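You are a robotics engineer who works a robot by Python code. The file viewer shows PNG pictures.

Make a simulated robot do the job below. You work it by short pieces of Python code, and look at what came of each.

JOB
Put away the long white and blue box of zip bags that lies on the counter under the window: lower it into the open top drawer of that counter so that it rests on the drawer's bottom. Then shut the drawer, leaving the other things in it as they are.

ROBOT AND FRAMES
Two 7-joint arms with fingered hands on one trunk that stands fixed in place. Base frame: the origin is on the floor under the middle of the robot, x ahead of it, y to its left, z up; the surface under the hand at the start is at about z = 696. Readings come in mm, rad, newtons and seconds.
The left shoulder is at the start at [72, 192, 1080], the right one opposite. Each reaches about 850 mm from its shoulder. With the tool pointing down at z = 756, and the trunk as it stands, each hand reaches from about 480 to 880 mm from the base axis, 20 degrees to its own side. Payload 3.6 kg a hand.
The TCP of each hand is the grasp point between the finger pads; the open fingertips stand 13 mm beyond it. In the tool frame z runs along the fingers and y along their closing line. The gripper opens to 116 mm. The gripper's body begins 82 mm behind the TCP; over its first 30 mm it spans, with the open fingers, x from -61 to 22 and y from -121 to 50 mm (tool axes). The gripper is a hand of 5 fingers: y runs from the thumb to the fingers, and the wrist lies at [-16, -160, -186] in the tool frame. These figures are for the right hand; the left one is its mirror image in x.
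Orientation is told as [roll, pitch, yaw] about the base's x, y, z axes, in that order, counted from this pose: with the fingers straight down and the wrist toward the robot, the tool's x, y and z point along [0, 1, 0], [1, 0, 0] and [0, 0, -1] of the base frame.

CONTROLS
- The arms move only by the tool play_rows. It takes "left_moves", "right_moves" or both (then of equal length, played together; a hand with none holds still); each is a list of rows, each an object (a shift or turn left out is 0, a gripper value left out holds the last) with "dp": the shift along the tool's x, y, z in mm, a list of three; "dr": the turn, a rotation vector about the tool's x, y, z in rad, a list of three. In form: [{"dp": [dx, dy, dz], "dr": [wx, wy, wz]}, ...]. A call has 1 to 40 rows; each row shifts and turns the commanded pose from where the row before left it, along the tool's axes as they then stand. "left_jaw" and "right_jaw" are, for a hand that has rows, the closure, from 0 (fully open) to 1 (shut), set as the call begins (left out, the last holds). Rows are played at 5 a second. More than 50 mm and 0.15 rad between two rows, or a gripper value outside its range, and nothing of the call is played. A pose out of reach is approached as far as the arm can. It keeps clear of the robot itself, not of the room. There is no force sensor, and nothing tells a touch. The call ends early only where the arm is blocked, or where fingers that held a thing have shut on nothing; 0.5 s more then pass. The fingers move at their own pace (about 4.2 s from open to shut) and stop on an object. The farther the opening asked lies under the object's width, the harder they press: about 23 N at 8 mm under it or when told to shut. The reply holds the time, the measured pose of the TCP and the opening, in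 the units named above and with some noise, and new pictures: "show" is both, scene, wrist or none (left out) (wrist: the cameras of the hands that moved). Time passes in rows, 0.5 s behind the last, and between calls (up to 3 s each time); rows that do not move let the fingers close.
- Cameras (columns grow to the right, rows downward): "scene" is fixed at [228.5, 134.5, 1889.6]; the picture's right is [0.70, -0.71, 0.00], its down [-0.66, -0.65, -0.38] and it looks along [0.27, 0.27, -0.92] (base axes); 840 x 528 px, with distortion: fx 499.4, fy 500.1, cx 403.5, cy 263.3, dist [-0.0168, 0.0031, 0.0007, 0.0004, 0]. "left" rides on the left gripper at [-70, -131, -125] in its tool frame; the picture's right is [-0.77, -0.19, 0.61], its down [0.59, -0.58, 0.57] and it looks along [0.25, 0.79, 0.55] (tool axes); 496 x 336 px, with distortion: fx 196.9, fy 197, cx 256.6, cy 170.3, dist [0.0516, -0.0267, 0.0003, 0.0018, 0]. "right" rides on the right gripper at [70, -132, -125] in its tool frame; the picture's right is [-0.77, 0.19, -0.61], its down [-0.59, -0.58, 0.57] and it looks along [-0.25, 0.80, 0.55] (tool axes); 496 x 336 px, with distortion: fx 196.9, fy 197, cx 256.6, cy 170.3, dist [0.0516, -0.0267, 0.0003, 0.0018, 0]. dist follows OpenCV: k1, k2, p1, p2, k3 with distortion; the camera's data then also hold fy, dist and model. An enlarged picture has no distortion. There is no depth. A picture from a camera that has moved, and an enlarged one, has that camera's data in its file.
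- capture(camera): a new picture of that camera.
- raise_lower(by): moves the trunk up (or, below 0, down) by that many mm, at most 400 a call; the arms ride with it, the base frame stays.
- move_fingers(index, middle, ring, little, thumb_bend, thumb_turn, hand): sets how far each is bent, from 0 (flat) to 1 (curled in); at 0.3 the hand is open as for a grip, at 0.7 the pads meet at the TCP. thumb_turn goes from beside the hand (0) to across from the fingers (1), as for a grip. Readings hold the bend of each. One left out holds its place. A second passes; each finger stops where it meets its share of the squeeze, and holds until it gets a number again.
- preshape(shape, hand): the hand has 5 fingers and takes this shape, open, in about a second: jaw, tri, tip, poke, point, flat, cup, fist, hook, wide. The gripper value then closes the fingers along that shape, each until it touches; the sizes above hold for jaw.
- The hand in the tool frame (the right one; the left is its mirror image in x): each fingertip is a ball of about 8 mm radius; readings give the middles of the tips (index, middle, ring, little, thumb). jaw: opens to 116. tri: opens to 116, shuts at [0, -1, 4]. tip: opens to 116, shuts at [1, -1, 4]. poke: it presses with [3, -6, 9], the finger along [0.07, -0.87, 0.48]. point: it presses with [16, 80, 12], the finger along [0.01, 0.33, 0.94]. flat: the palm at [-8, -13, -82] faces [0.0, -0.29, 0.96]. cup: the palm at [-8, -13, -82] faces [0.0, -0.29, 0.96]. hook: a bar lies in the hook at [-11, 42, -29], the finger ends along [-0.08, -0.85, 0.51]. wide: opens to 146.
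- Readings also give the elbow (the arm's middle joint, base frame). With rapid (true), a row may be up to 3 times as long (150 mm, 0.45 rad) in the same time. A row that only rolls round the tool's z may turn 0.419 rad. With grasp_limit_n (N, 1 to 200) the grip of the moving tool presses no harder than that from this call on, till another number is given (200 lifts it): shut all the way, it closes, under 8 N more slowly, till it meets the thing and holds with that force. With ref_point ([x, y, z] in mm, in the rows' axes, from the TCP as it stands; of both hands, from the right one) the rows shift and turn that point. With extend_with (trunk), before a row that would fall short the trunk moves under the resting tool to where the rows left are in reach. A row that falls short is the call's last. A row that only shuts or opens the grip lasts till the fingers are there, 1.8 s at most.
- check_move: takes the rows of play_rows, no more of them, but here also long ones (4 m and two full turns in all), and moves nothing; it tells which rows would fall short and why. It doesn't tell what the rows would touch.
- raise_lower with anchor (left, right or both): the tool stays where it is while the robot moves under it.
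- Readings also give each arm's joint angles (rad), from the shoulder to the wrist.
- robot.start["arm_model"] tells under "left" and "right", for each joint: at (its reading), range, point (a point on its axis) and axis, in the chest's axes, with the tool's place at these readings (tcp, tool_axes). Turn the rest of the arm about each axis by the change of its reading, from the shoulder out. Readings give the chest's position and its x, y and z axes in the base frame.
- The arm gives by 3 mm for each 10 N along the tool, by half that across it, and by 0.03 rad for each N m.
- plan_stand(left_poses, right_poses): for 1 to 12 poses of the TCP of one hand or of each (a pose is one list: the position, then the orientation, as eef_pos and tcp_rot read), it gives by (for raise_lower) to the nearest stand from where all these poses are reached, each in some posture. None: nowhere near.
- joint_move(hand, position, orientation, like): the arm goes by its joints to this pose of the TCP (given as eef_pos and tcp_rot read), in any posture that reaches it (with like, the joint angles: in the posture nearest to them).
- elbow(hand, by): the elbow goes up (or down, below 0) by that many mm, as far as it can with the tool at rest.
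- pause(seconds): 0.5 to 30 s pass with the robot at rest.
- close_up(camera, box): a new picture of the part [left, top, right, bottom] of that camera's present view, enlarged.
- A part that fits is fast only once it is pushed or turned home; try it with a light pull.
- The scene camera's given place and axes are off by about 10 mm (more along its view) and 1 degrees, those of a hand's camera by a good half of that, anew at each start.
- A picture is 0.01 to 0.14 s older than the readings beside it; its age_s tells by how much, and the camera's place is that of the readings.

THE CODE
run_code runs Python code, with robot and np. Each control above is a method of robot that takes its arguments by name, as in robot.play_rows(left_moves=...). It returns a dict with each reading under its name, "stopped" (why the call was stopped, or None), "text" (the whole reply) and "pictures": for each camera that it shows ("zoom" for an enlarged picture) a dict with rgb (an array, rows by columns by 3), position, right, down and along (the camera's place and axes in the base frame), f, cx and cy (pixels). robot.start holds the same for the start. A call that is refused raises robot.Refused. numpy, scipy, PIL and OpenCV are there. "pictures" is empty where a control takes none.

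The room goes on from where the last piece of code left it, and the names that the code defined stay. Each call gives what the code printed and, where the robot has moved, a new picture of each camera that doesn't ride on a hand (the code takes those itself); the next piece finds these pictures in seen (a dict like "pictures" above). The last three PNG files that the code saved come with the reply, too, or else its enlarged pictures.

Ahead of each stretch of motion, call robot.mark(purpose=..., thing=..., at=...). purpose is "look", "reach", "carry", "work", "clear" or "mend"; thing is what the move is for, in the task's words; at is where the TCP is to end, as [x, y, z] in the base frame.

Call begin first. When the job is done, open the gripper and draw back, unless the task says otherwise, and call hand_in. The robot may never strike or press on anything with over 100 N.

Request:
begin()

```text
The code runs in /workdir/runs/start0.
clock: 0.0
left_eef_pos: [350.6, 455.6, 1123.0]
left_tcp_rot: [0.0, 0.0, 0.0]
left_grip_width: 115.7
left_shape: jaw
left_bend: [0.3, 0.3, 0.3, 0.3, 0.3, 0.98]
left_fingertips: [[-8.8, 66.9, 5.6], [10.2, 66.1, 5.8], [28.0, 65.2, 0.3], [44.5, 66.2, -19.9], [-0.5, -66.7, 4.5]]
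left_joint angles: [-0.194, 1.396, 1.433, 1.974, 1.651, -1.784, 0.222]
left_elbow: [49.5, 504.9, 1059.8]
right_eef_pos: [588.4, 108.7, 1202.5]
right_tcp_rot: [-0.001, 0.001, 0.002]
right_grip_width: 116.0
right_shape: jaw
right_bend: [0.3, 0.3, 0.3, 0.3, 0.3, 0.98]
right_fingertips: [[9.0, 65.2, 4.3], [-9.6, 66.1, 5.1], [-28.1, 66.3, 0.1], [-44.0, 65.5, -19.6], [-0.2, -66.9, 3.6]]
right_joint angles: [2.309, 0.553, -1.175, 1.292, -1.859, 1.653, -1.932]
right_elbow: [352.1, -170.0, 1282.4]
trunk travel left (down, up): [-274.0, 488.0]
chest position: [56.2, 0.3, 1081.7]
chest axes: [[0.9825, 0.0003, -0.1863], [-0.0004, 1.0, -0.0004], [0.1863, 0.0005, 0.9825]]
at 0 s; pictures: scene
```

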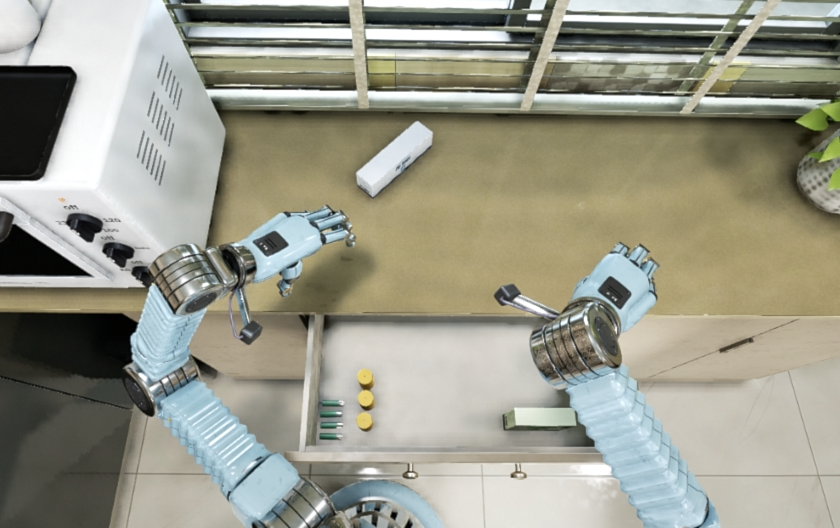

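```python
from PIL import Image
import json
print(robot.start.keys())
print(robot.start['pictures'].keys())
for k,v in robot.start['pictures']['scene'].items():
    if k!='rgb': print(k,v)
print(robot.start['arm_model'])
L=robot.capture(camera='left'); R=robot.capture(camera='right')
print(L['text'])
for k,v in L['pictures']['left'].items():
    if k!='rgb': print(k,v)
for k,v in R['pictures']['right'].items():
    if k!='rgb': print(k,v)
Image.fromarray(L['pictures']['left']['rgb']).resize((992,672),Image.LANCZOS).save('l.png')
Image.fromarray(R['pictures']['right']['rgb']).resize((992,672),Image.LANCZOS).save('r.png')
Image.fromarray(robot.start['pictures']['scene']['rgb']).resize((1680,1056),Image.LANCZOS).save('s.png')
```

```text
dict_keys(['stopped', 'text', 'clock', 'left_eef_pos', 'left_tcp_rot', 'left_grip_width', 'left_shape', 'left_bend', 'left_fingertips', 'left_joint angles', 'left_elbow', 'right_eef_pos', 'right_tcp_rot', 'right_grip_width', 'right_shape', 'right_bend', 'right_fingertips', 'right_joint angles', 'right_elbow', 'trunk travel left (down, up)', 'chest position', 'chest axes', 'pictures', 'arm_model'])
dict_keys(['scene', 'right', 'left'])
position [ 228.5  134.5 1889.6]
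right [ 0.7024 -0.7118  0.    ]
down [-0.6575 -0.6488 -0.3832]
along [ 0.2728  0.2691 -0.9237]
f 499.4
cx 403.5
cy 263.3
fy 500.1
dist [-0.0168  0.0031  0.0007  0.0004  0.    ]
model radial
age_s 0.138
{'left': {'at': [-0.19373, 1.39574, 1.43309, 1.97397, 1.65073, -1.7839, 0.22183], 'range': [[-1.15192, 2.96706], [-0.40143, 2.56563], [-2.56563, 2.56563], [0.03491, 2.51327], [-2.86234, 2.86234], [-2.00713, 2.00713], [-3.00197, 3.00197]], 'point': [[19.6, 124.1, 0.1], [15.8, 192.0, 0.5], [7.5, 284.0, -15.0], [-2.9, 503.9, -23.9], [27.2, 512.5, 67.6], [88.7, 470.3, 248.6], [135.7, 470.4, 220.1]], 'axis': [[0.0002, -0.9552, -0.2959], [0.9814, 0.057, -0.1835], [0.0881, -0.9822, 0.1656], [0.9486, 0.0319, -0.3148], [-0.3141, 0.2153, -0.9246], [-0.1138, -0.9755, -0.1885], [-0.8548, -0.0005, 0.519]], 'slides': [False, False, False, False, False, False, False], 'tcp': [280.8, 454.3, 95.4], 'tool_axes': [[-0.0004, 1.0, 0.0004], [0.9825, 0.0003, 0.1863], [0.1863, 0.0004, -0.9825]]}, 'right': {'at': [2.3089, 0.55257, -1.17461, 1.29102, -1.8593, 1.65248, -1.93208], 'range': [[-1.15192, 2.96706], [-0.40143, 2.56563], [-2.56563, 2.56563], [0.03491, 2.51327], [-2.86234, 2.86234], [-2.00713, 2.00713], [-3.00197, 3.00197]], 'point': [[19.7, -125.0, 0.0], [34.5, -183.1, 32.1], [101.5, -187.5, 97.3], [255.3, -169.0, 254.0], [286.4, -92.2, 304.0], [308.4, 90.4, 371.2], [355.4, 90.4, 342.7]], 'axis': [[0.0, -0.9555, 0.2951], [0.6732, -0.2182, -0.7066], [0.716, -0.0464, 0.6965], [-0.6924, -0.1748, 0.7001], [0.112, 0.9325, 0.3435], [-0.4864, 0.3529, -0.7993], [0.8545, 0.0012, -0.5195]], 'slides': [False, False, False, False, False, False, False], 'tcp': [500.3, 106.8, 217.9], 'tool_axes': [[-0.0013, 1.0, 0.0002], [0.9826, 0.0013, 0.1857], [0.1857, 0.0004, -0.9826]]}}
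taken
position [ 218.5  385.4 1249.1]
right [-0.1856 -0.7701 -0.6104]
down [-0.5784  0.5878 -0.5656]
along [ 0.7943  0.2481 -0.5545]
f 196.9
cx 256.6
cy 170.3
fy 197.0
dist [ 0.0516 -0.0267  0.0003  0.0018  0.    ]
model radial
age_s 0.124
position [ 457.7  177.5 1328.2]
right [ 0.1896 -0.7683  0.6113]
down [-0.5774 -0.5908 -0.5635]
along [ 0.7942 -0.2462 -0.5557]
f 196.9
cx 256.6
cy 170.3
fy 197.0
dist [ 0.0516 -0.0267  0.0003  0.0018  0.    ]
model radial
age_s 0.112
at 0 s; pictures: l.png, r.png, s.png
```

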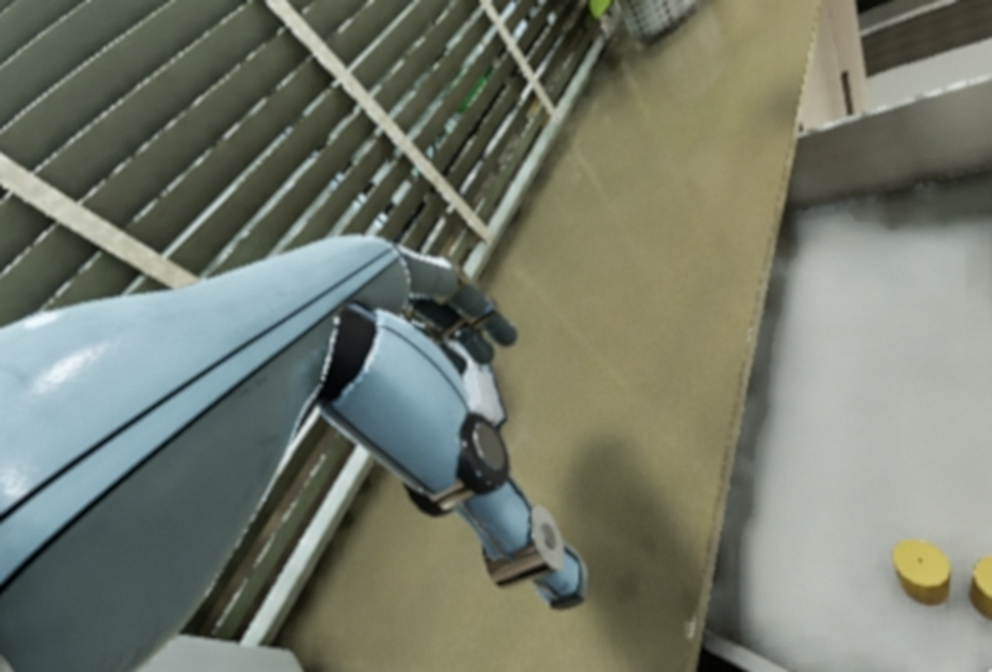

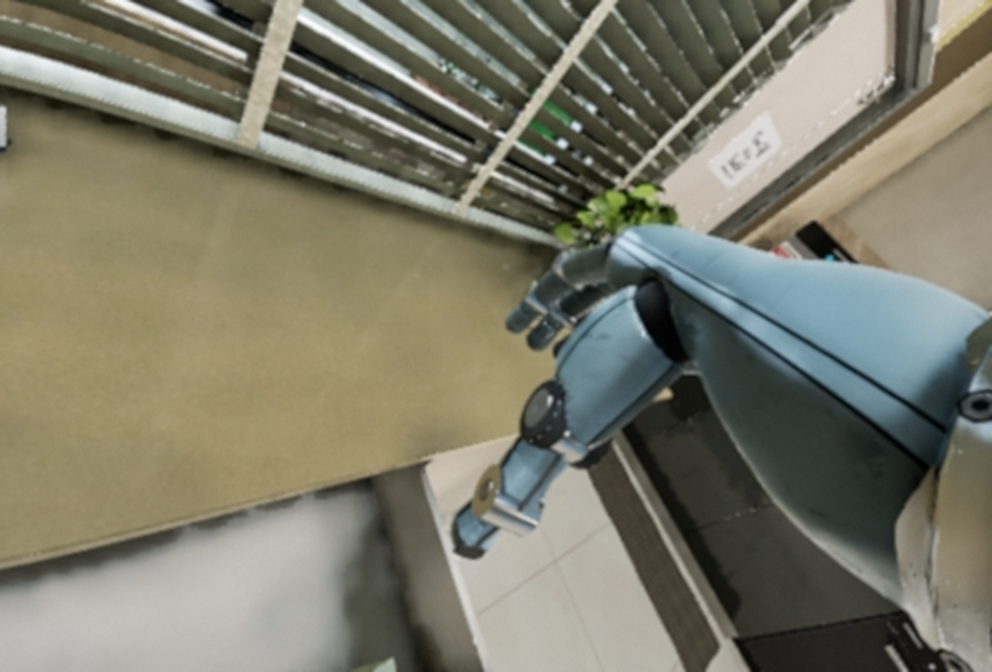

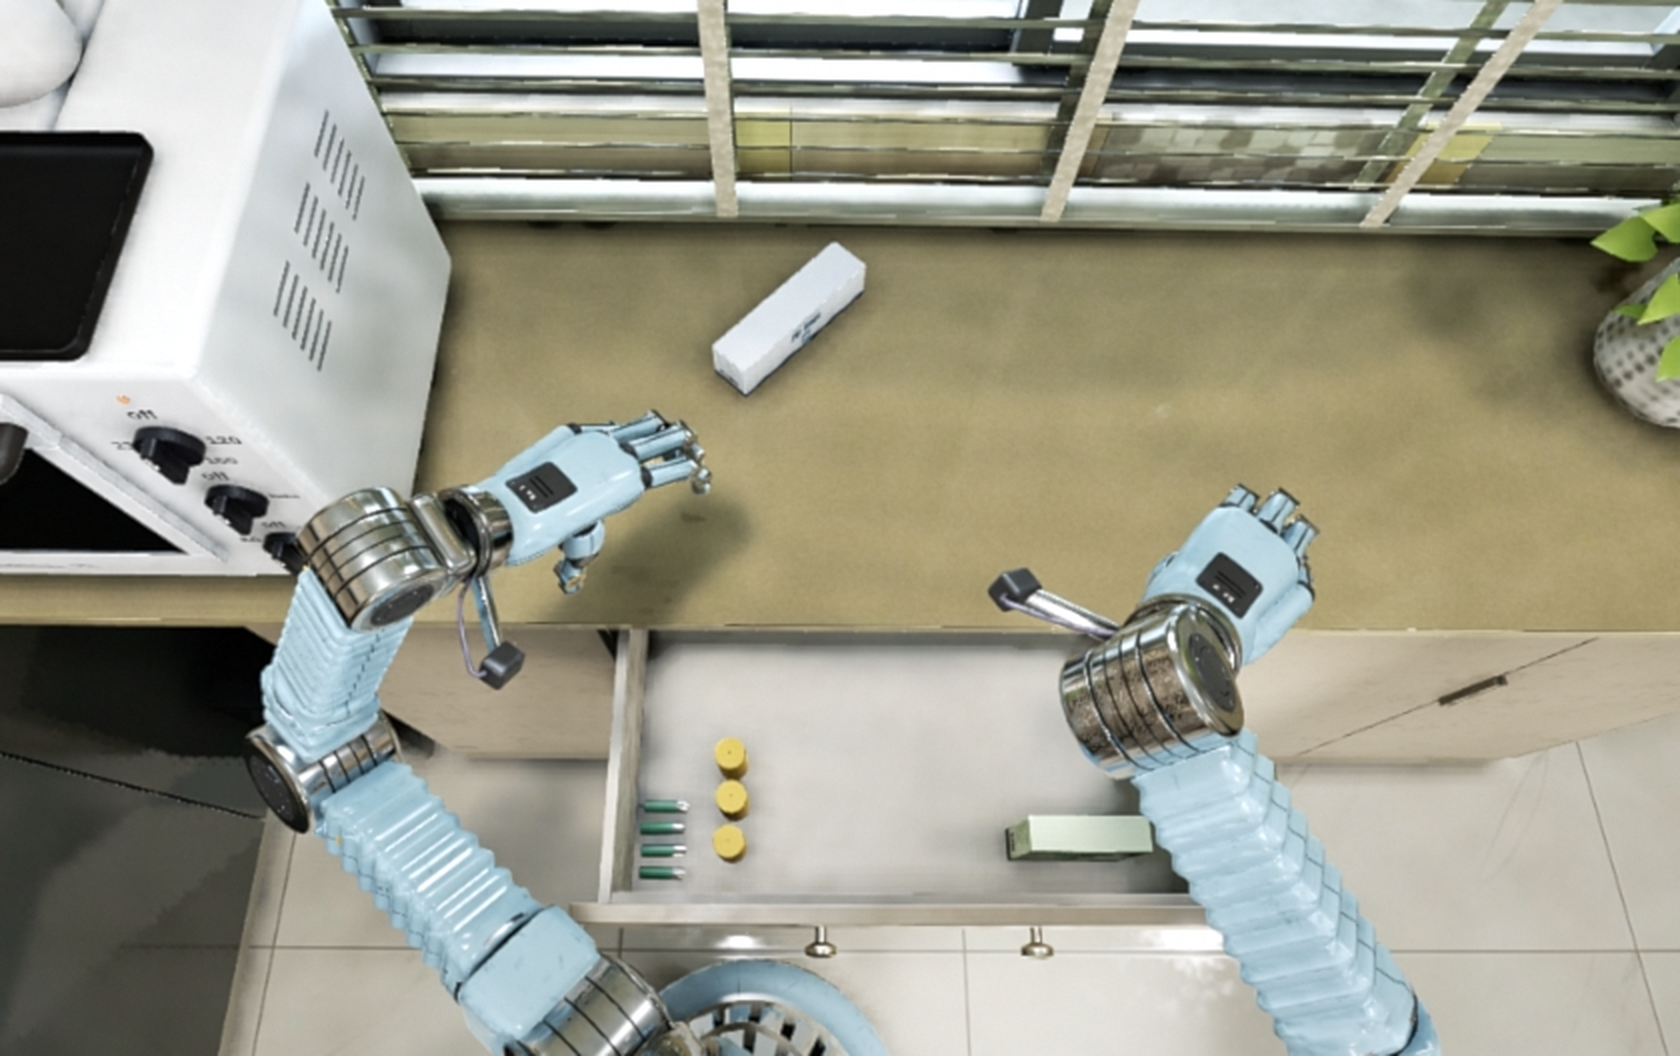

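```python
import cv2
S0=robot.start['pictures']['scene']; L0=L['pictures']['left']; R0=R['pictures']['right']
Z1=robot.close_up(camera='scene',box=[335,110,455,205])['pictures']['zoom']
Z2=robot.close_up(camera='scene',box=[270,290,470,490])['pictures']['zoom']
Z3=robot.close_up(camera='scene',box=[450,290,680,490])['pictures']['zoom']
for n,z in zip('123',(Z1,Z2,Z3)):
    print({k:v for k,v in z.items() if k!='rgb'}, z['rgb'].shape)
    Image.fromarray(z['rgb']).save(f'z{n}.png')
```

```text
{'position': array([ 228.5,  134.5, 1889.6]), 'right': array([ 0.7024, -0.7118,  0.    ]), 'down': array([-0.6575, -0.6488, -0.3832]), 'along': array([ 0.2728,  0.2691, -0.9237]), 'f': 2758.9, 'cx': 467.2, 'cy': 847.7, 'age_s': 0.138} (526, 840, 3)
{'position': array([ 228.5,  134.5, 1889.6]), 'right': array([ 0.7024, -0.7118,  0.    ]), 'down': array([-0.6575, -0.6488, -0.3832]), 'along': array([ 0.2728,  0.2691, -0.9237]), 'f': 1309.7, 'cx': 508.4, 'cy': -70.1, 'age_s': 0.138} (526, 840, 3)
{'position': array([ 228.5,  134.5, 1889.6]), 'right': array([ 0.7024, -0.7118,  0.    ]), 'down': array([-0.6575, -0.6488, -0.3832]), 'along': array([ 0.2728,  0.2691, -0.9237]), 'f': 1305.8, 'cx': -4.7, 'cy': -69.8, 'age_s': 0.138} (526, 840, 3)
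at 0 s; pictures: z1.png, z2.png, z3.png
```

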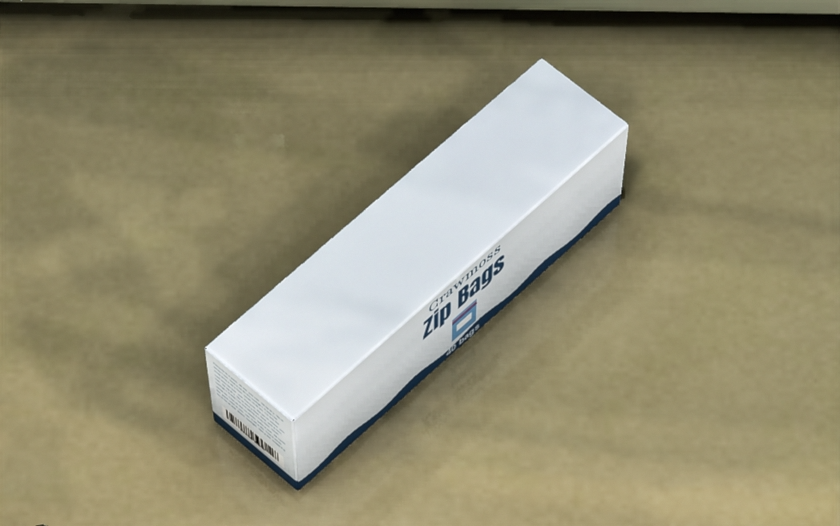

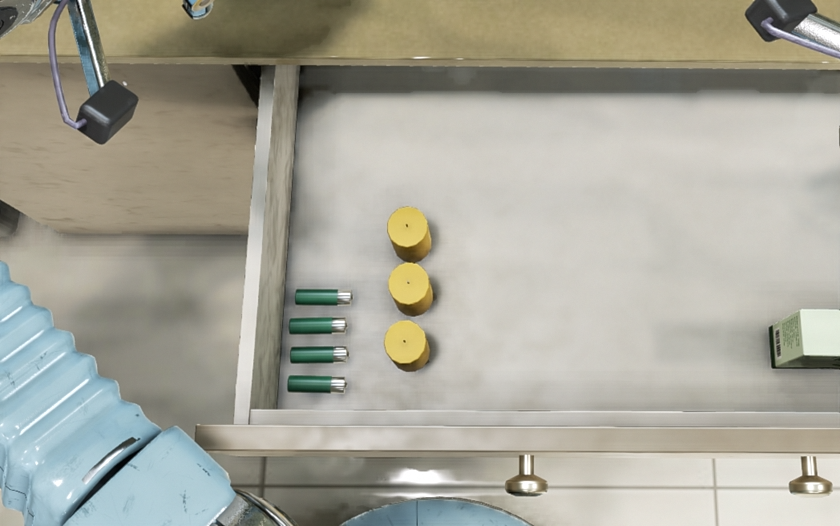

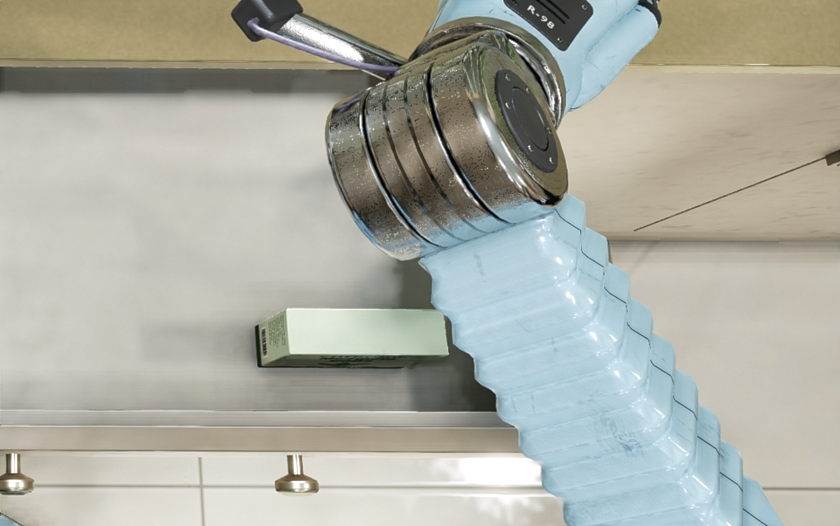

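```python
ZL1=robot.close_up(camera='left',box=[336,220,496,336])['pictures']['zoom']
ZL2=robot.close_up(camera='left',box=[346,10,496,120])['pictures']['zoom']
ZR1=robot.close_up(camera='right',box=[0,20,150,120])['pictures']['zoom']
for n,z in zip('123',(ZL1,ZL2,ZR1)):
    print({k:v for k,v in z.items() if k!='rgb'}, z['rgb'].shape)
    Image.fromarray(z['rgb']).resize((992,int(z['rgb'].shape[0]*992/z['rgb'].shape[1])),Image.LANCZOS).save(f'z{n}.png')
```

```text
{'position': array([ 218.5,  385.4, 1249.1]), 'right': array([-0.1856, -0.7701, -0.6104]), 'down': array([-0.5784,  0.5878, -0.5656]), 'along': array([ 0.7943,  0.2481, -0.5545]), 'f': 545.8, 'cx': -194.1, 'cy': -134.1, 'age_s': 0.124} (331, 496, 3)
{'position': array([ 218.5,  385.4, 1249.1]), 'right': array([-0.1856, -0.7701, -0.6104]), 'down': array([-0.5784,  0.5878, -0.5656]), 'along': array([ 0.7943,  0.2481, -0.5545]), 'f': 576.1, 'cx': -232.1, 'cy': 474.2, 'age_s': 0.124} (331, 496, 3)
{'position': array([ 457.7,  177.5, 1328.2]), 'right': array([ 0.1896, -0.7683,  0.6113]), 'down': array([-0.5774, -0.5908, -0.5635]), 'along': array([ 0.7942, -0.2462, -0.5557]), 'f': 592.3, 'cx': 810.4, 'cy': 476.0, 'age_s': 0.112} (331, 496, 3)
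at 0 s; pictures: z1.png, z2.png, z3.png
```

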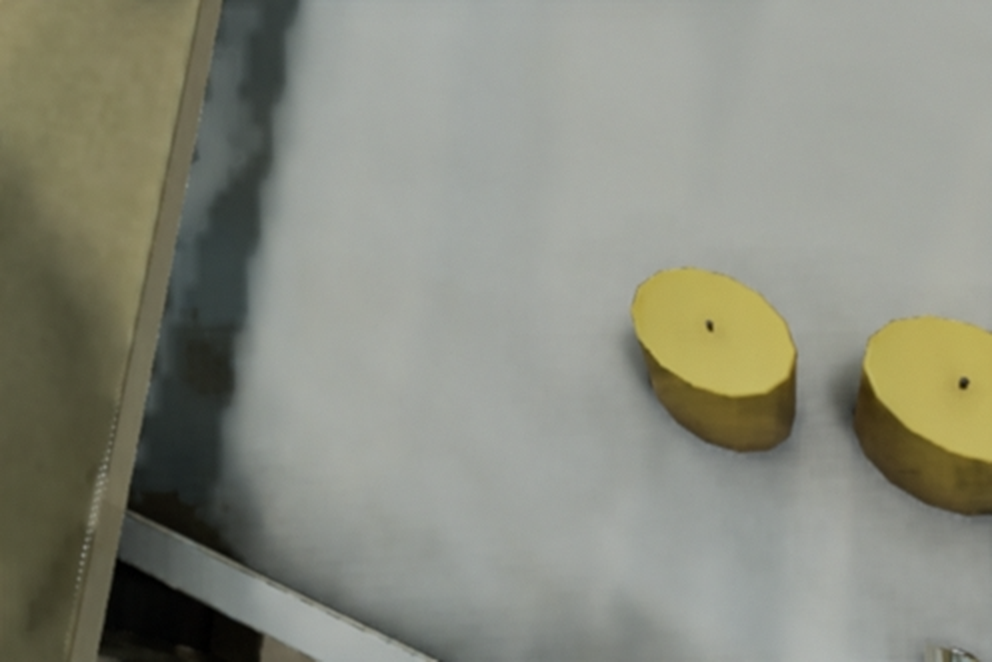

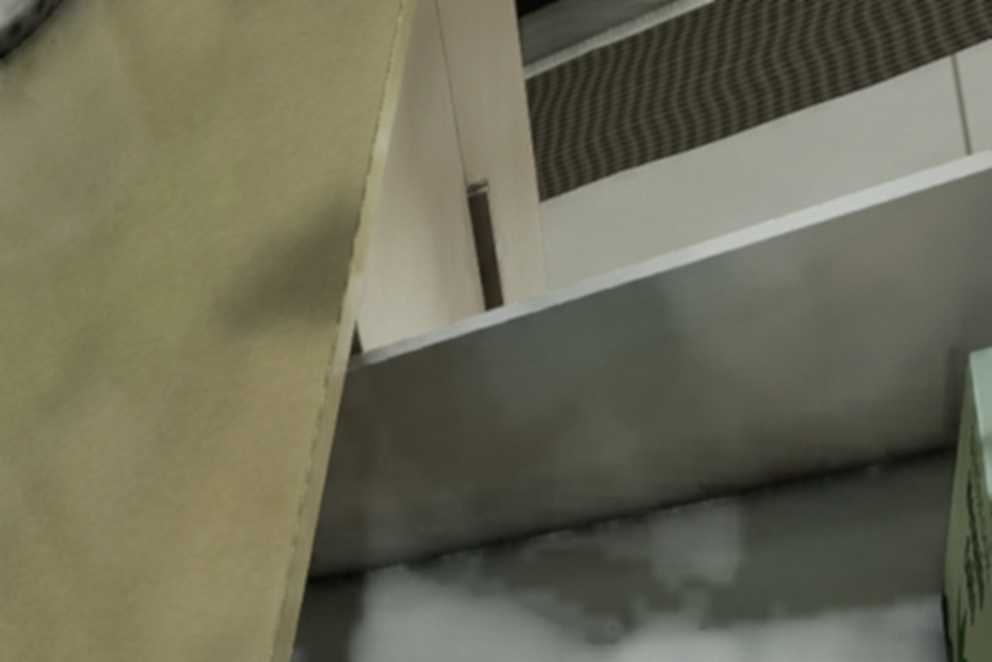

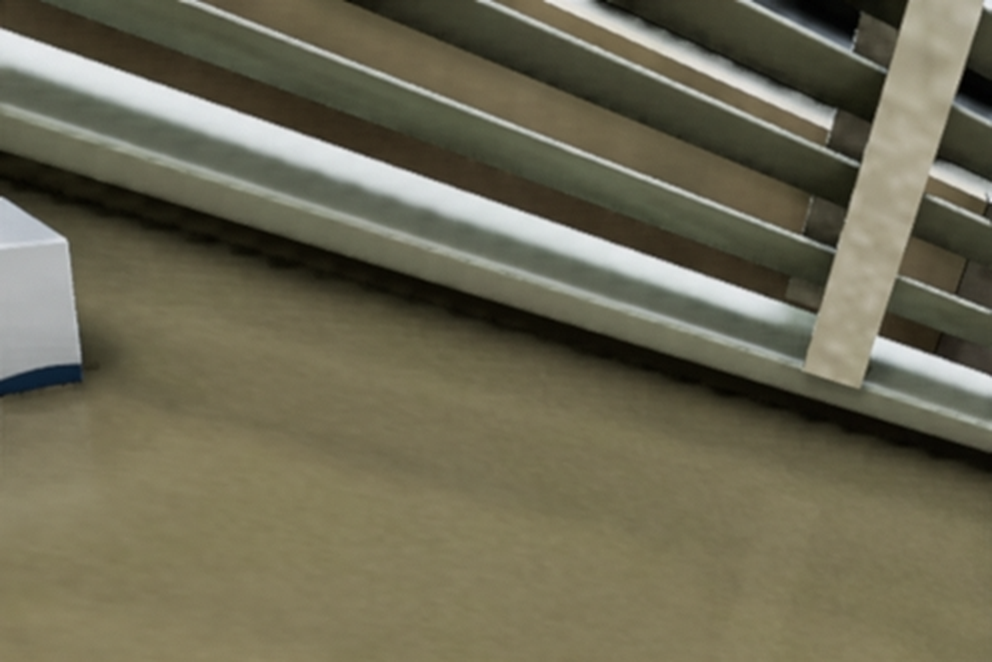

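```python
def ray(c,u,v):
    if 'dist' in c and c['dist'] is not None:
        K=np.array([[c['f'],0,c['cx']],[0,c.get('fy',c['f']),c['cy']],[0,0,1]])
        x,y=cv2.undistortPoints(np.array([[[u,v]]],float),K,np.array(c['dist'],float))[0,0]
    else:
        x=(u-c['cx'])/c['f']; y=(v-c['cy'])/c['f']
    d=np.array(c['right'])*x+np.array(c['down'])*y+np.array(c['along'])
    return np.array(c['position'],float), d/np.linalg.norm(d)
def onz(c,u,v,z):
    o,d=ray(c,u,v); return o+d*(z-o[2])/d[2]
def tri(*obs):
    A=np.zeros((3,3));b=np.zeros(3);rs=[]
    for c,u,v in obs:
        o,d=ray(c,u,v);M=np.eye(3)-np.outer(d,d);A+=M;b+=M@o;rs.append((o,M))
    p=np.linalg.solve(A,b)
    return p.round(1),[round(float(np.linalg.norm(M@(p-o))),1) for o,M in rs]
def proj(c,p):
    q=np.array(p,float)-c['position']
    x=q@c['right']/(q@c['along']);y=q@c['down']/(q@c['along'])
    if 'dist' in c:
        k1,k2,p1,p2,k3=c['dist'];r2=x*x+y*y;s=1+k1*r2+k2*r2*r2
        x,y=x*s+2*p1*x*y+p2*(r2+2*x*x),y*s+p1*(r2+2*y*y)+2*p2*x*y
    return np.array([c['cx']+c['f']*x,c['cy']+c.get('fy',c['f'])*y])
np.set_printoptions(suppress=True,precision=3,linewidth=150)
h=lambda a:(a-0.5)/2
print('box top far right',tri((Z1,628,124),(ZR1,h(67),h(239))))
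print('box bot far right',tri((Z1,622,199),(ZR1,h(82),h(381))))
print('wick1',tri((Z2,407.5,227),(ZL1,h(710),h(328))))
print('wick2',tri((Z2,408.5,283.5),(ZL1,h(963),h(385))))
print('tape',tri((S0,h(1059),h(221)),(ZR1,h(862),h(387))), tri((S0,h(1059),h(221)),(L0,h(489),h(232))))
for z in (880,900,920,940,950,960):
    P=[onz(Z1,*p,z) for p in [(206,348),(293,418),(628,124),(542,59)]]
    print(z,np.round(P), [round(np.linalg.norm(P[i]-P[(i+1)%4]),1) for i in range(4)])
ZL3=robot.close_up(camera='left',box=[200,150,290,230])['pictures']['zoom']
ZR2=robot.close_up(camera='right',box=[120,200,300,336])['pictures']['zoom']
for n,z in zip('12',(ZL3,ZR2)):
    Image.fromarray(z['rgb']).resize((992,int(z['rgb'].shape[0]*992/z['rgb'].shape[1])),Image.LANCZOS).save(f'z{n}.png')
```

```text
box top far right (array([780.9, 584.5, 957.4]), [1.7, 1.7])
box bot far right (array([781.6, 585.6, 904.1]), [1.1, 1.1])
wick1 (array([304. , 323.8, 810.2]), [1.3, 1.3])
wick2 (array([274.5, 290.8, 810.4]), [2.3, 2.3])
tape (array([988.6, 472.1, 949. ]), [1.1, 1.1]) (array([983.9, 480.3, 959.6]), [12.1, 12.1])
880 [[613. 671. 880.]
 [615. 620. 880.]
 [825. 622. 880.]
 [823. 674. 880.]] [np.float64(51.5), np.float64(209.7), np.float64(51.9), np.float64(210.5)]
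900 [[605. 660. 900.]
 [607. 610. 900.]
 [813. 613. 900.]
 [812. 664. 900.]] [np.float64(50.5), np.float64(205.6), np.float64(50.9), np.float64(206.3)]
920 [[598. 650. 920.]
 [600. 600. 920.]
 [801. 603. 920.]
 [800. 653. 920.]] [np.float64(49.5), np.float64(201.4), np.float64(49.8), np.float64(202.1)]
940 [[590. 639. 940.]
 [592. 591. 940.]
 [789. 593. 940.]
 [788. 642. 940.]] [np.float64(48.5), np.float64(197.3), np.float64(48.8), np.float64(198.0)]
950 [[586. 634. 950.]
 [588. 586. 950.]
 [783. 589. 950.]
 [782. 637. 950.]] [np.float64(48.0), np.float64(195.2), np.float64(48.3), np.float64(195.9)]
960 [[583. 629. 960.]
 [584. 581. 960.]
 [778. 584. 960.]
 [776. 631. 960.]] [np.float64(47.5), np.float64(193.1), np.float64(47.8), np.float64(193.8)]
at 0 s; pictures: z1.png, z2.png
```

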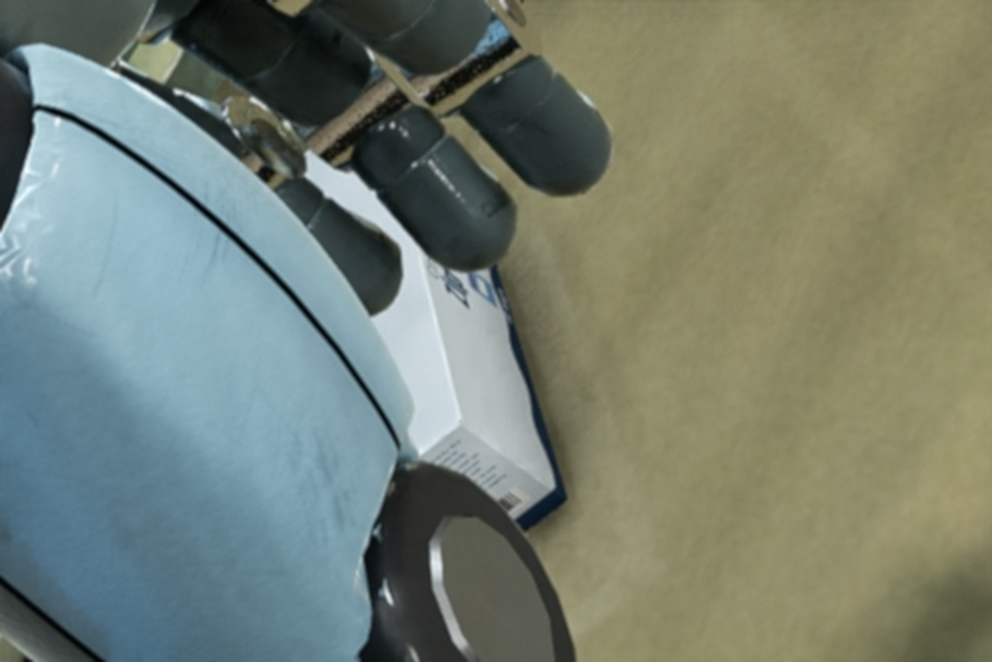

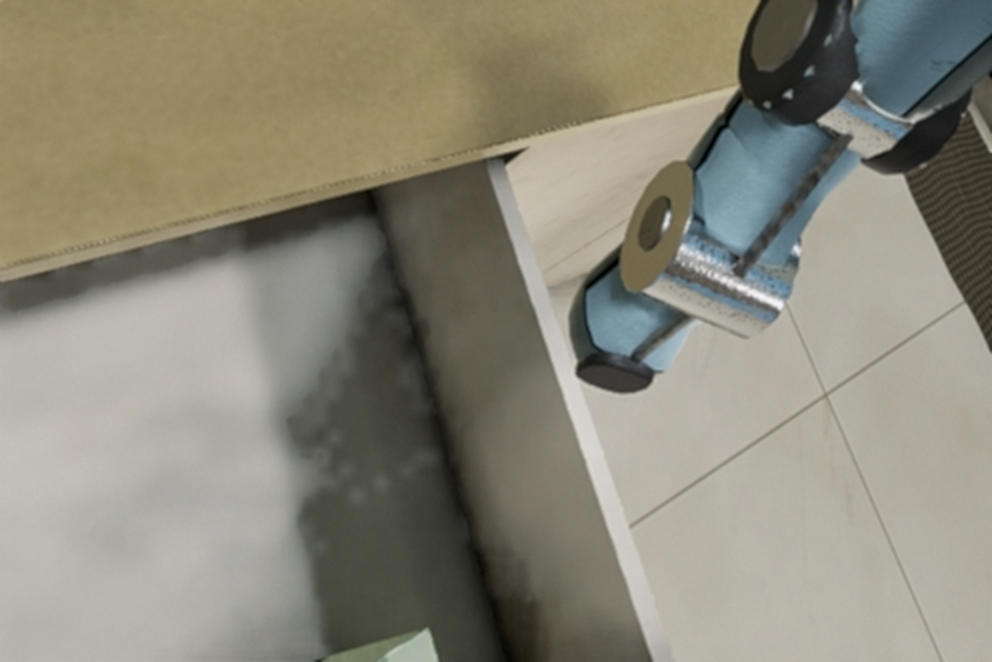

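```python
from scipy.spatial.transform import Rotation as Rot
RT0=np.array([[0,1,0],[1,0,0],[0,0,-1.]]).T
def Rof(rpy): return Rot.from_euler('xyz',rpy).as_matrix()@RT0
def rpyof(R): return Rot.from_matrix(R@RT0.T).as_euler('xyz')
st=robot.start
print('near top',tri((Z1,293,418),(ZL3,h(461),h(424))),'near bot',tri((Z1,298,490),(ZL3,h(566),h(498))))
def overlay(c,pts,name,s=1):
    im=cv2.resize(np.ascontiguousarray(c['rgb']),None,fx=s,fy=s,interpolation=cv2.INTER_CUBIC)
    for p in pts:
        q=(proj(c,p)+0.5)*s-0.5
        cv2.circle(im,(int(round(q[0])),int(round(q[1]))),3,(255,0,0),-1)
    Image.fromarray(im).save(name)
ZH1=robot.close_up(camera='scene',box=[130,190,370,350])['pictures']['zoom']
ZH2=robot.close_up(camera='scene',box=[480,230,680,400])['pictures']['zoom']
def handpts(r,hd):
    R=Rof(r[hd+'_tcp_rot']);p=np.array(r[hd+'_eef_pos']);m=1 if hd=='right' else -1
    return [p+R@np.array(t) for t in list(r[hd+'_fingertips'])+[[70*m,-131,-125],[-16*m,-160,-186]]]
overlay(ZH1,handpts(st,'left'),'z1.png',1.5);overlay(ZH2,handpts(st,'right'),'z2.png',1.5)
overlay(ZL3,handpts(st,'left')[:5],'z3.png',2)
for roll in (0,10,20,30):
    Rg=Rot.from_euler('y',-np.radians(roll)).as_matrix()@Rof([0,0,np.pi/2])
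    print(roll,Rg@np.array([16,-160,-186]),rpyof(Rg))
    print(robot.plan_stand(left_poses=[[680,608,932,*rpyof(Rg)]])['text'])
```

```text
near top (array([591.8, 592.3, 940.4]), [1.7, 1.7]) near bot (array([588.3, 589.6, 891. ]), [1.5, 1.5])
0 [ -16. -160.  186.] [0.    0.    1.571]
by: None
10 [ -48.055 -160.     180.396] [-0.175  0.     1.571]
by: None
20 [ -78.651 -160.     169.311] [-0.349  0.     1.571]
by: -100.0
30 [-106.856 -160.     153.081] [-0.524  0.     1.571]
by: -100.0
at 0 s; pictures: scene, z1.png, z2.png, z3.png
```

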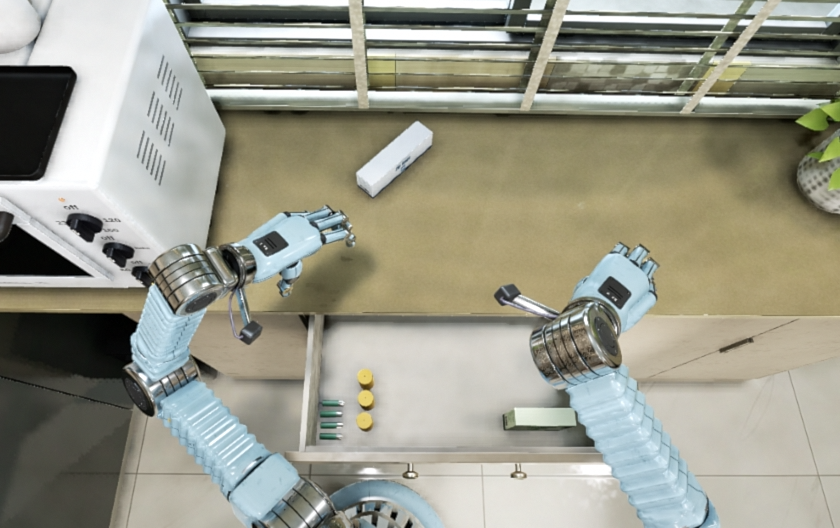

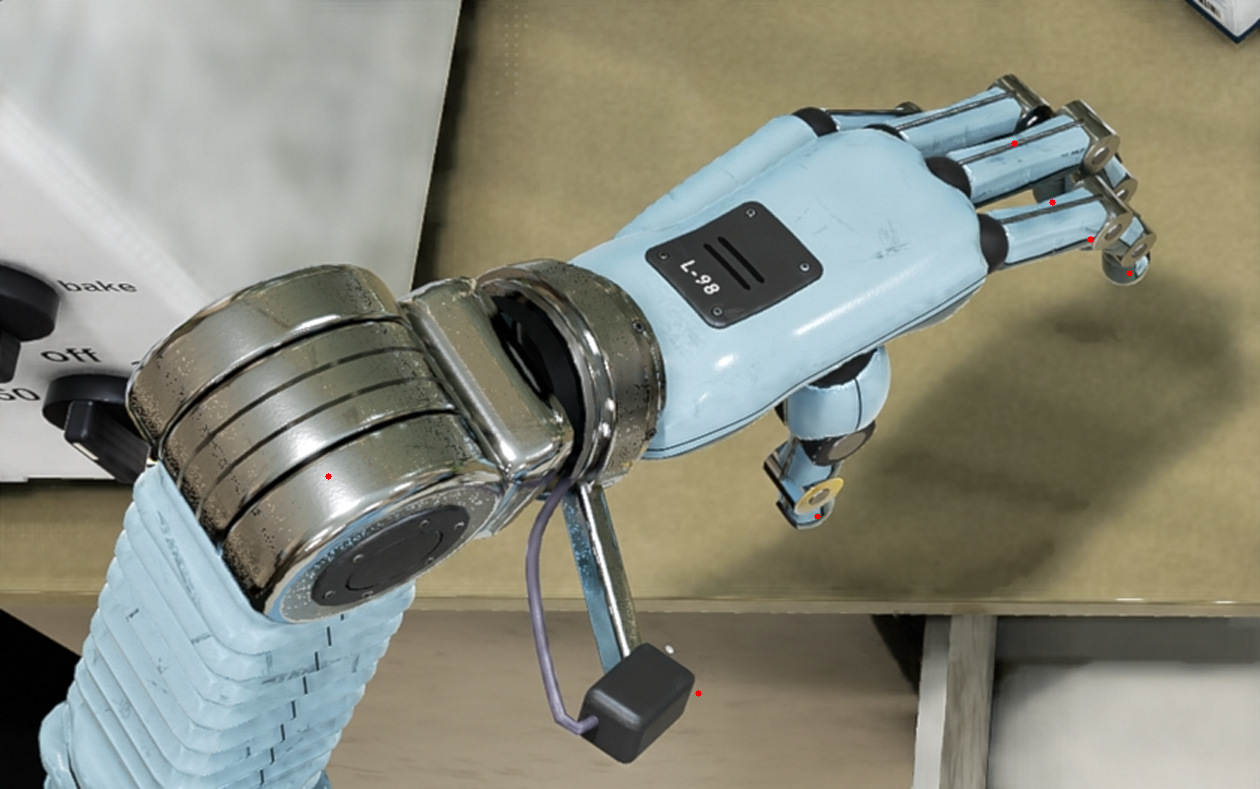

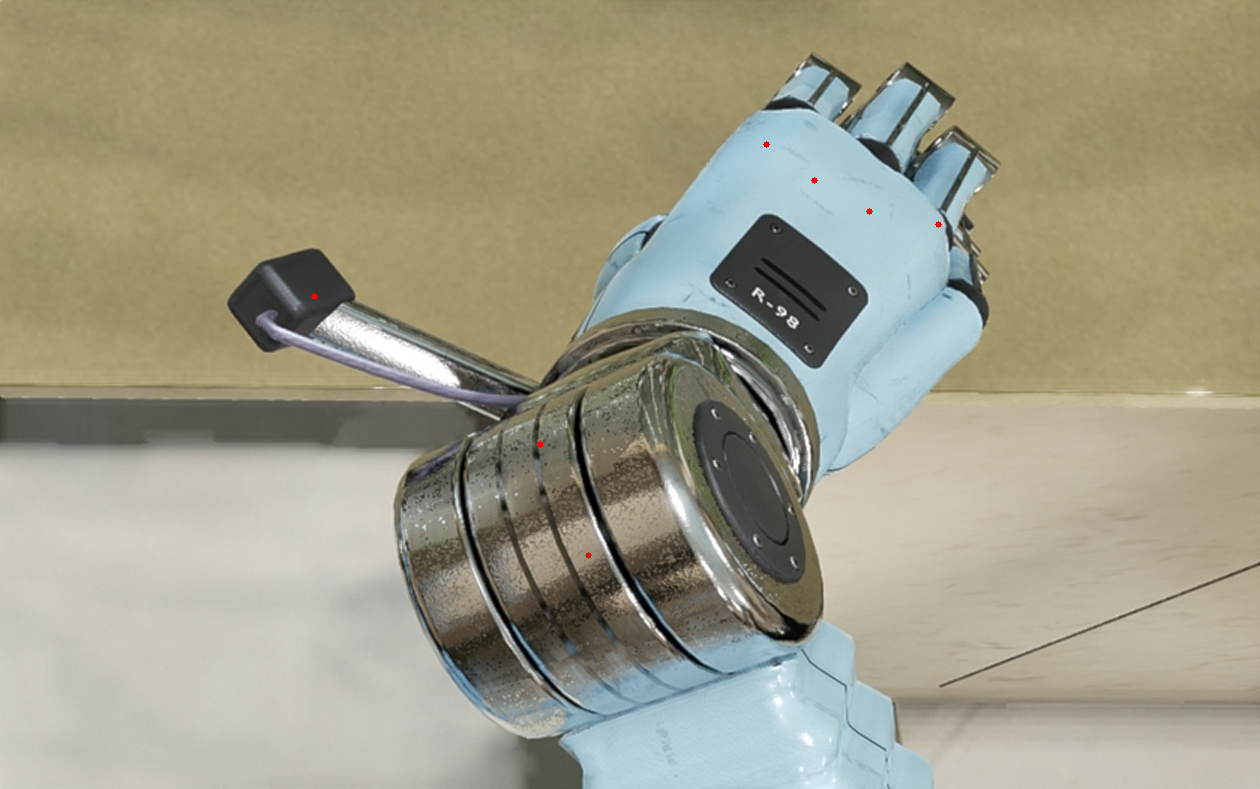

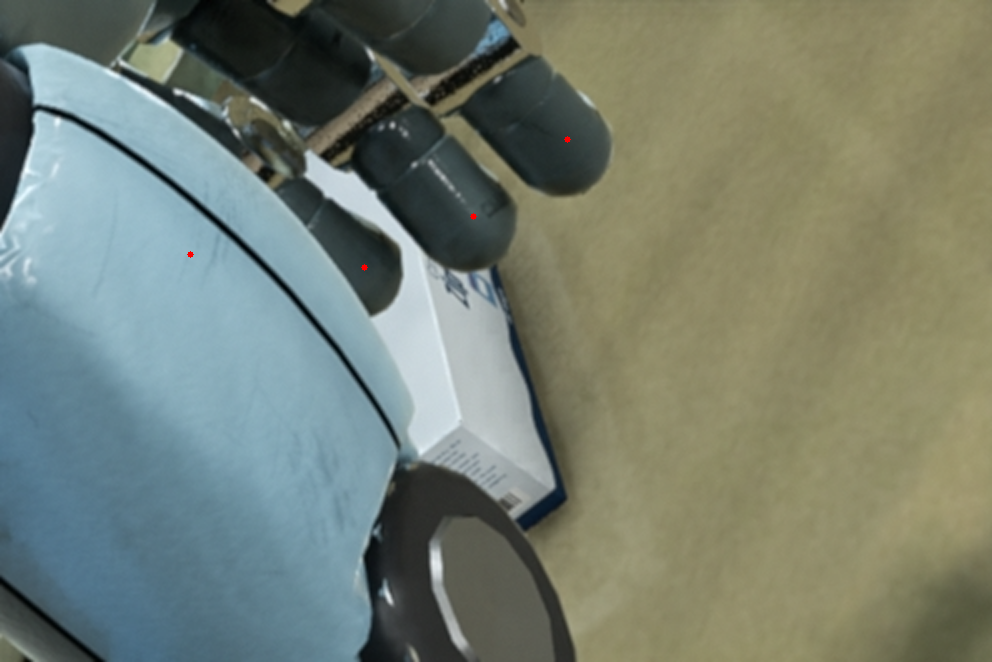

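```python
from scipy.optimize import least_squares
names=['ang','zc','ue','bx','by','byaw','bl','bw','bh','vr','vl','zt','zb','w1x','w1y','w2x','w2y','wz','tw']
x0=dict(ang=np.pi/4,zc=900,ue=552,bx=683,by=608,byaw=0,bl=195,bw=48,bh=52,vr=470,vl=-110,zt=860,zb=696,w1x=304,w1y=324,w2x=274,w2y=291,wz=800,tw=12)
def corr(c,d):
    Rm=np.array([c['right'],c['down'],c['along']]).T
    R2=Rm@Rot.from_rotvec(d[3:]).as_matrix()
    c2=dict(c);c2['position']=c['position']+Rm@d[:3];c2['right'],c2['down'],c2['along']=R2.T
    return c2
def boxc(P,sx,sy,top):
    c,s=np.cos(P['byaw']),np.sin(P['byaw'])
    a,b=sx*P['bl']/2,sy*P['bw']/2
    return np.array([P['bx']+c*a-s*b,P['by']+s*a+c*b,P['zc']+top*P['bh']])
def pt(c,d,p,uv,sig): return list((proj(corr(c,d),p)-np.array(uv))/sig)
def ln(c,d,p,t,uv,sig):
    o,r=ray(corr(c,d),*uv);n=np.cross(p-o,t);n/=np.linalg.norm(n);return [n@r*c['f']/sig]
H=lambda a,b:(h(a),h(b))
extra=[]
def res(x):
    P=dict(zip(names,x));ds,dl,dr=x[len(names):].reshape(3,6)
    U=np.array([np.cos(P['ang']),np.sin(P['ang']),0]);V=np.array([U[1],-U[0],0]);Zz=np.array([0,0,1.])
    r=[]
    r+=list(ds/np.array([6,6,10,.01,.01,.01]));r+=list(dl/np.array([3,3,5,.006,.006,.006]));r+=list(dr/np.array([3,3,5,.006,.006,.006]))
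    for k,uv in [((-1,1,1),(206,348)),((-1,-1,1),(293,418)),((1,-1,1),(628,124)),((1,1,1),(542,59)),((1,-1,0),(622,199)),((-1,-1,0),(298,490)),((-1,1,0),(214,419))]:
        r+=pt(Z1,ds,boxc(P,*k),uv,1.5)
    r+=pt(ZR1,dr,boxc(P,1,-1,1),H(67,239),1)+pt(ZR1,dr,boxc(P,1,-1,0),H(82,381),1)
    r+=pt(ZL3,dl,boxc(P,-1,-1,1),H(461,424),1)+pt(ZL3,dl,boxc(P,-1,-1,0),H(566,498),1)
    w1=np.array([P['w1x'],P['w1y'],P['wz']]);w2=np.array([P['w2x'],P['w2y'],P['wz']])
    r+=pt(Z2,ds,w1,(407.5,227),1)+pt(ZL1,dl,w1,H(710,328),1)+pt(Z2,ds,w2,(408.5,283.5),1)+pt(ZL1,dl,w2,H(963,385),1)
    e=U*P['ue']+Zz*P['zc']
    for c,d,uv in [(Z2,ds,(425,58)),(Z2,ds,(150,55)),(ZH2,ds,(1195/1.5,390/1.5)),(ZL1,dl,H(198,5)),(ZL1,dl,H(97,500)),(ZR2,dr,H(550,130)),(ZR2,dr,H(20,263)),(ZL2,dl,H(398,10)),(ZL2,dl,H(275,650))]:
        r+=ln(c,d,e,V,uv,1.5)
    e=V*P['vr']+Zz*P['zt']
    for c,d,uv in [(ZL2,dl,H(360,367)),(ZL2,dl,H(985,168)),(ZR2,dr,H(487,165)),(ZR2,dr,H(650,655))]: r+=ln(c,d,e,U,uv,1.5)
    e=V*P['vr']+Zz*P['zb']
    for c,d,uv in [(ZL2,dl,H(320,580)),(ZL2,dl,H(940,453)),(ZR2,dr,H(372,195)),(ZR2,dr,H(505,655))]: r+=ln(c,d,e,U,uv,2)
    e=V*P['vl']+Zz*P['zt']
    for c,d,uv in [(ZL1,dl,H(130,511)),(ZL1,dl,H(435,659)),(Z2,ds,(275,68)),(Z2,ds,(250,420))]: r+=ln(c,d,e,U,uv,1.5)
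    e=V*P['vl']+Zz*P['zb']
    for c,d,uv in [(Z2,ds,(300,70)),(Z2,ds,(278,405))]: r+=ln(c,d,e,U,uv,1.5)
    r+=[(P['zb']-696)/6]
    hp=handpts(st,'left')
    r+=pt(ZL3,dl,hp[0],H(562,145),4)+pt(ZL3,dl,hp[1],H(467,220),4)
    r+=pt(ZH1,ds,hp[0],(1125/1.5,263/1.5),4)+pt(ZH1,ds,hp[4],(810/1.5,508/1.5),5)
    for f in extra: r+=f(P,ds,dl,dr,U,V)
    return np.array(r)
def fit():
    global P,ds,dl,dr,U,V
    s=least_squares(res,np.r_[[x0[n] for n in names],np.zeros(18)],x_scale='jac')
    sd=np.sqrt(np.diag(np.linalg.inv(s.jac.T@s.jac)))
    P=dict(zip(names,s.x));ds,dl,dr=s.x[len(names):].reshape(3,6)
    U=np.array([np.cos(P['ang']),np.sin(P['ang']),0]);V=np.array([U[1],-U[0],0])
    for n,a,b in zip(names,s.x,sd): print(n,round(a,3),'+-',round(b,3),end='; ')
    print('\n',ds,dl,dr,'cost',s.cost,len(s.fun),np.abs(s.fun).max())
    return s
s=fit()
uv=lambda p:np.array([p@U,p@V,p[2]]).round(1)
for nm,c,px,z in [('front inner',Z2,(560,411),P['zt']),('front panel back',Z2,(560,427),P['zt']+15),('panel front',Z2,(560,450),P['zt']+15),('panel left',Z2,(196,440),P['zt']+15),('knob1 tip',Z2,(527,495),780),('knob2 tip',Z2,(811,495),780),('knob1 root',Z2,(527,455),780),('green bl',Z3,(257,367),P['zb']),('green tl',Z3,(255,325),P['zb']),('candle',Z2,(431,245),P['zb'])]:
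    print(nm,uv(onz(corr(c,ds),*px,z)))
Z4=robot.close_up(camera='scene',box=[380,430,540,528])['pictures']['zoom']
Z5=robot.close_up(camera='scene',box=[230,400,450,528])['pictures']['zoom']
Image.fromarray(Z4['rgb']).save('z1.png');Image.fromarray(Z5['rgb']).save('z2.png')
```

```text
Traceback (most recent call last):
  File "code6", line 56, in <module>
    s=fit()
  File "code6", line 50, in fit
    sd=np.sqrt(np.diag(np.linalg.inv(s.jac.T@s.jac)))
                       ~~~~~~~~~~~~~^^^^^^^^^^^^^^^
numpy.linalg.LinAlgError: Singular matrix
at 0 s; pictures: none, as the robot has not moved
```

```python
names.remove('tw')
s=fit()
uv=lambda p:np.array([p@U,p@V,p[2]]).round(1)
for nm,c,px,z in [('front inner',Z2,(560,411),P['zt']),('front panel back',Z2,(560,427),P['zt']+15),('panel front',Z2,(560,450),P['zt']+15),('panel left',Z2,(196,440),P['zt']+15),('knob1 tip',Z2,(527,495),780),('knob2 tip',Z2,(811,495),780),('knob1 root',Z2,(527,455),780),('green bl',Z3,(257,367),P['zb']),('green tl',Z3,(255,325),P['zb']),('candle',Z2,(431,245),P['zb'])]:
    print(nm,uv(onz(corr(c,ds),*px,z)))
Z4=robot.close_up(camera='scene',box=[380,430,540,528])['pictures']['zoom']
Z5=robot.close_up(camera='scene',box=[230,400,450,528])['pictures']['zoom']
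Image.fromarray(Z4['rgb']).save('z1.png');Image.fromarray(Z5['rgb']).save('z2.png')
```

```text
ang 0.795 +- 0.004; zc 886.119 +- 3.834; ue 562.312 +- 1.954; bx 691.484 +- 4.037; by 620.22 +- 2.801; byaw 0.041 +- 0.005; bl 201.064 +- 1.931; bw 49.147 +- 0.7; bh 53.777 +- 0.762; vr 527.209 +- 5.706; vl -114.033 +- 2.977; zt 832.249 +- 4.408; zb 698.796 +- 5.054; w1x 311.686 +- 2.133; w1y 322.286 +- 1.747; w2x 281.153 +- 2.126; w2y 287.436 +- 1.929; wz 780.054 +- 5.026; 
 [-0.661  5.993 -2.891  0.007  0.004 -0.022] [-1.21  -1.07   5.226 -0.003  0.007  0.007] [ 1.081  2.183 -3.03  -0.001  0.002 -0.004] cost 15.583715765045156 80 2.21801100255432
front inner [300.8 120.5 832.2]
front panel back [288.8 119.7 847.2]
panel front [272.9 119.4 847.2]
panel left [ 279.1 -150.   847.2]
knob1 tip [241.8  96.6 780. ]
knob2 tip [242.3 318.3 780. ]
knob1 root [270.7  96.7 780. ]
green bl [342.8 310.6 698.8]
green tl [378.  311.5 698.8]
candle [446.7  13.4 698.8]
at 0 s; pictures: z1.png, z2.png
```

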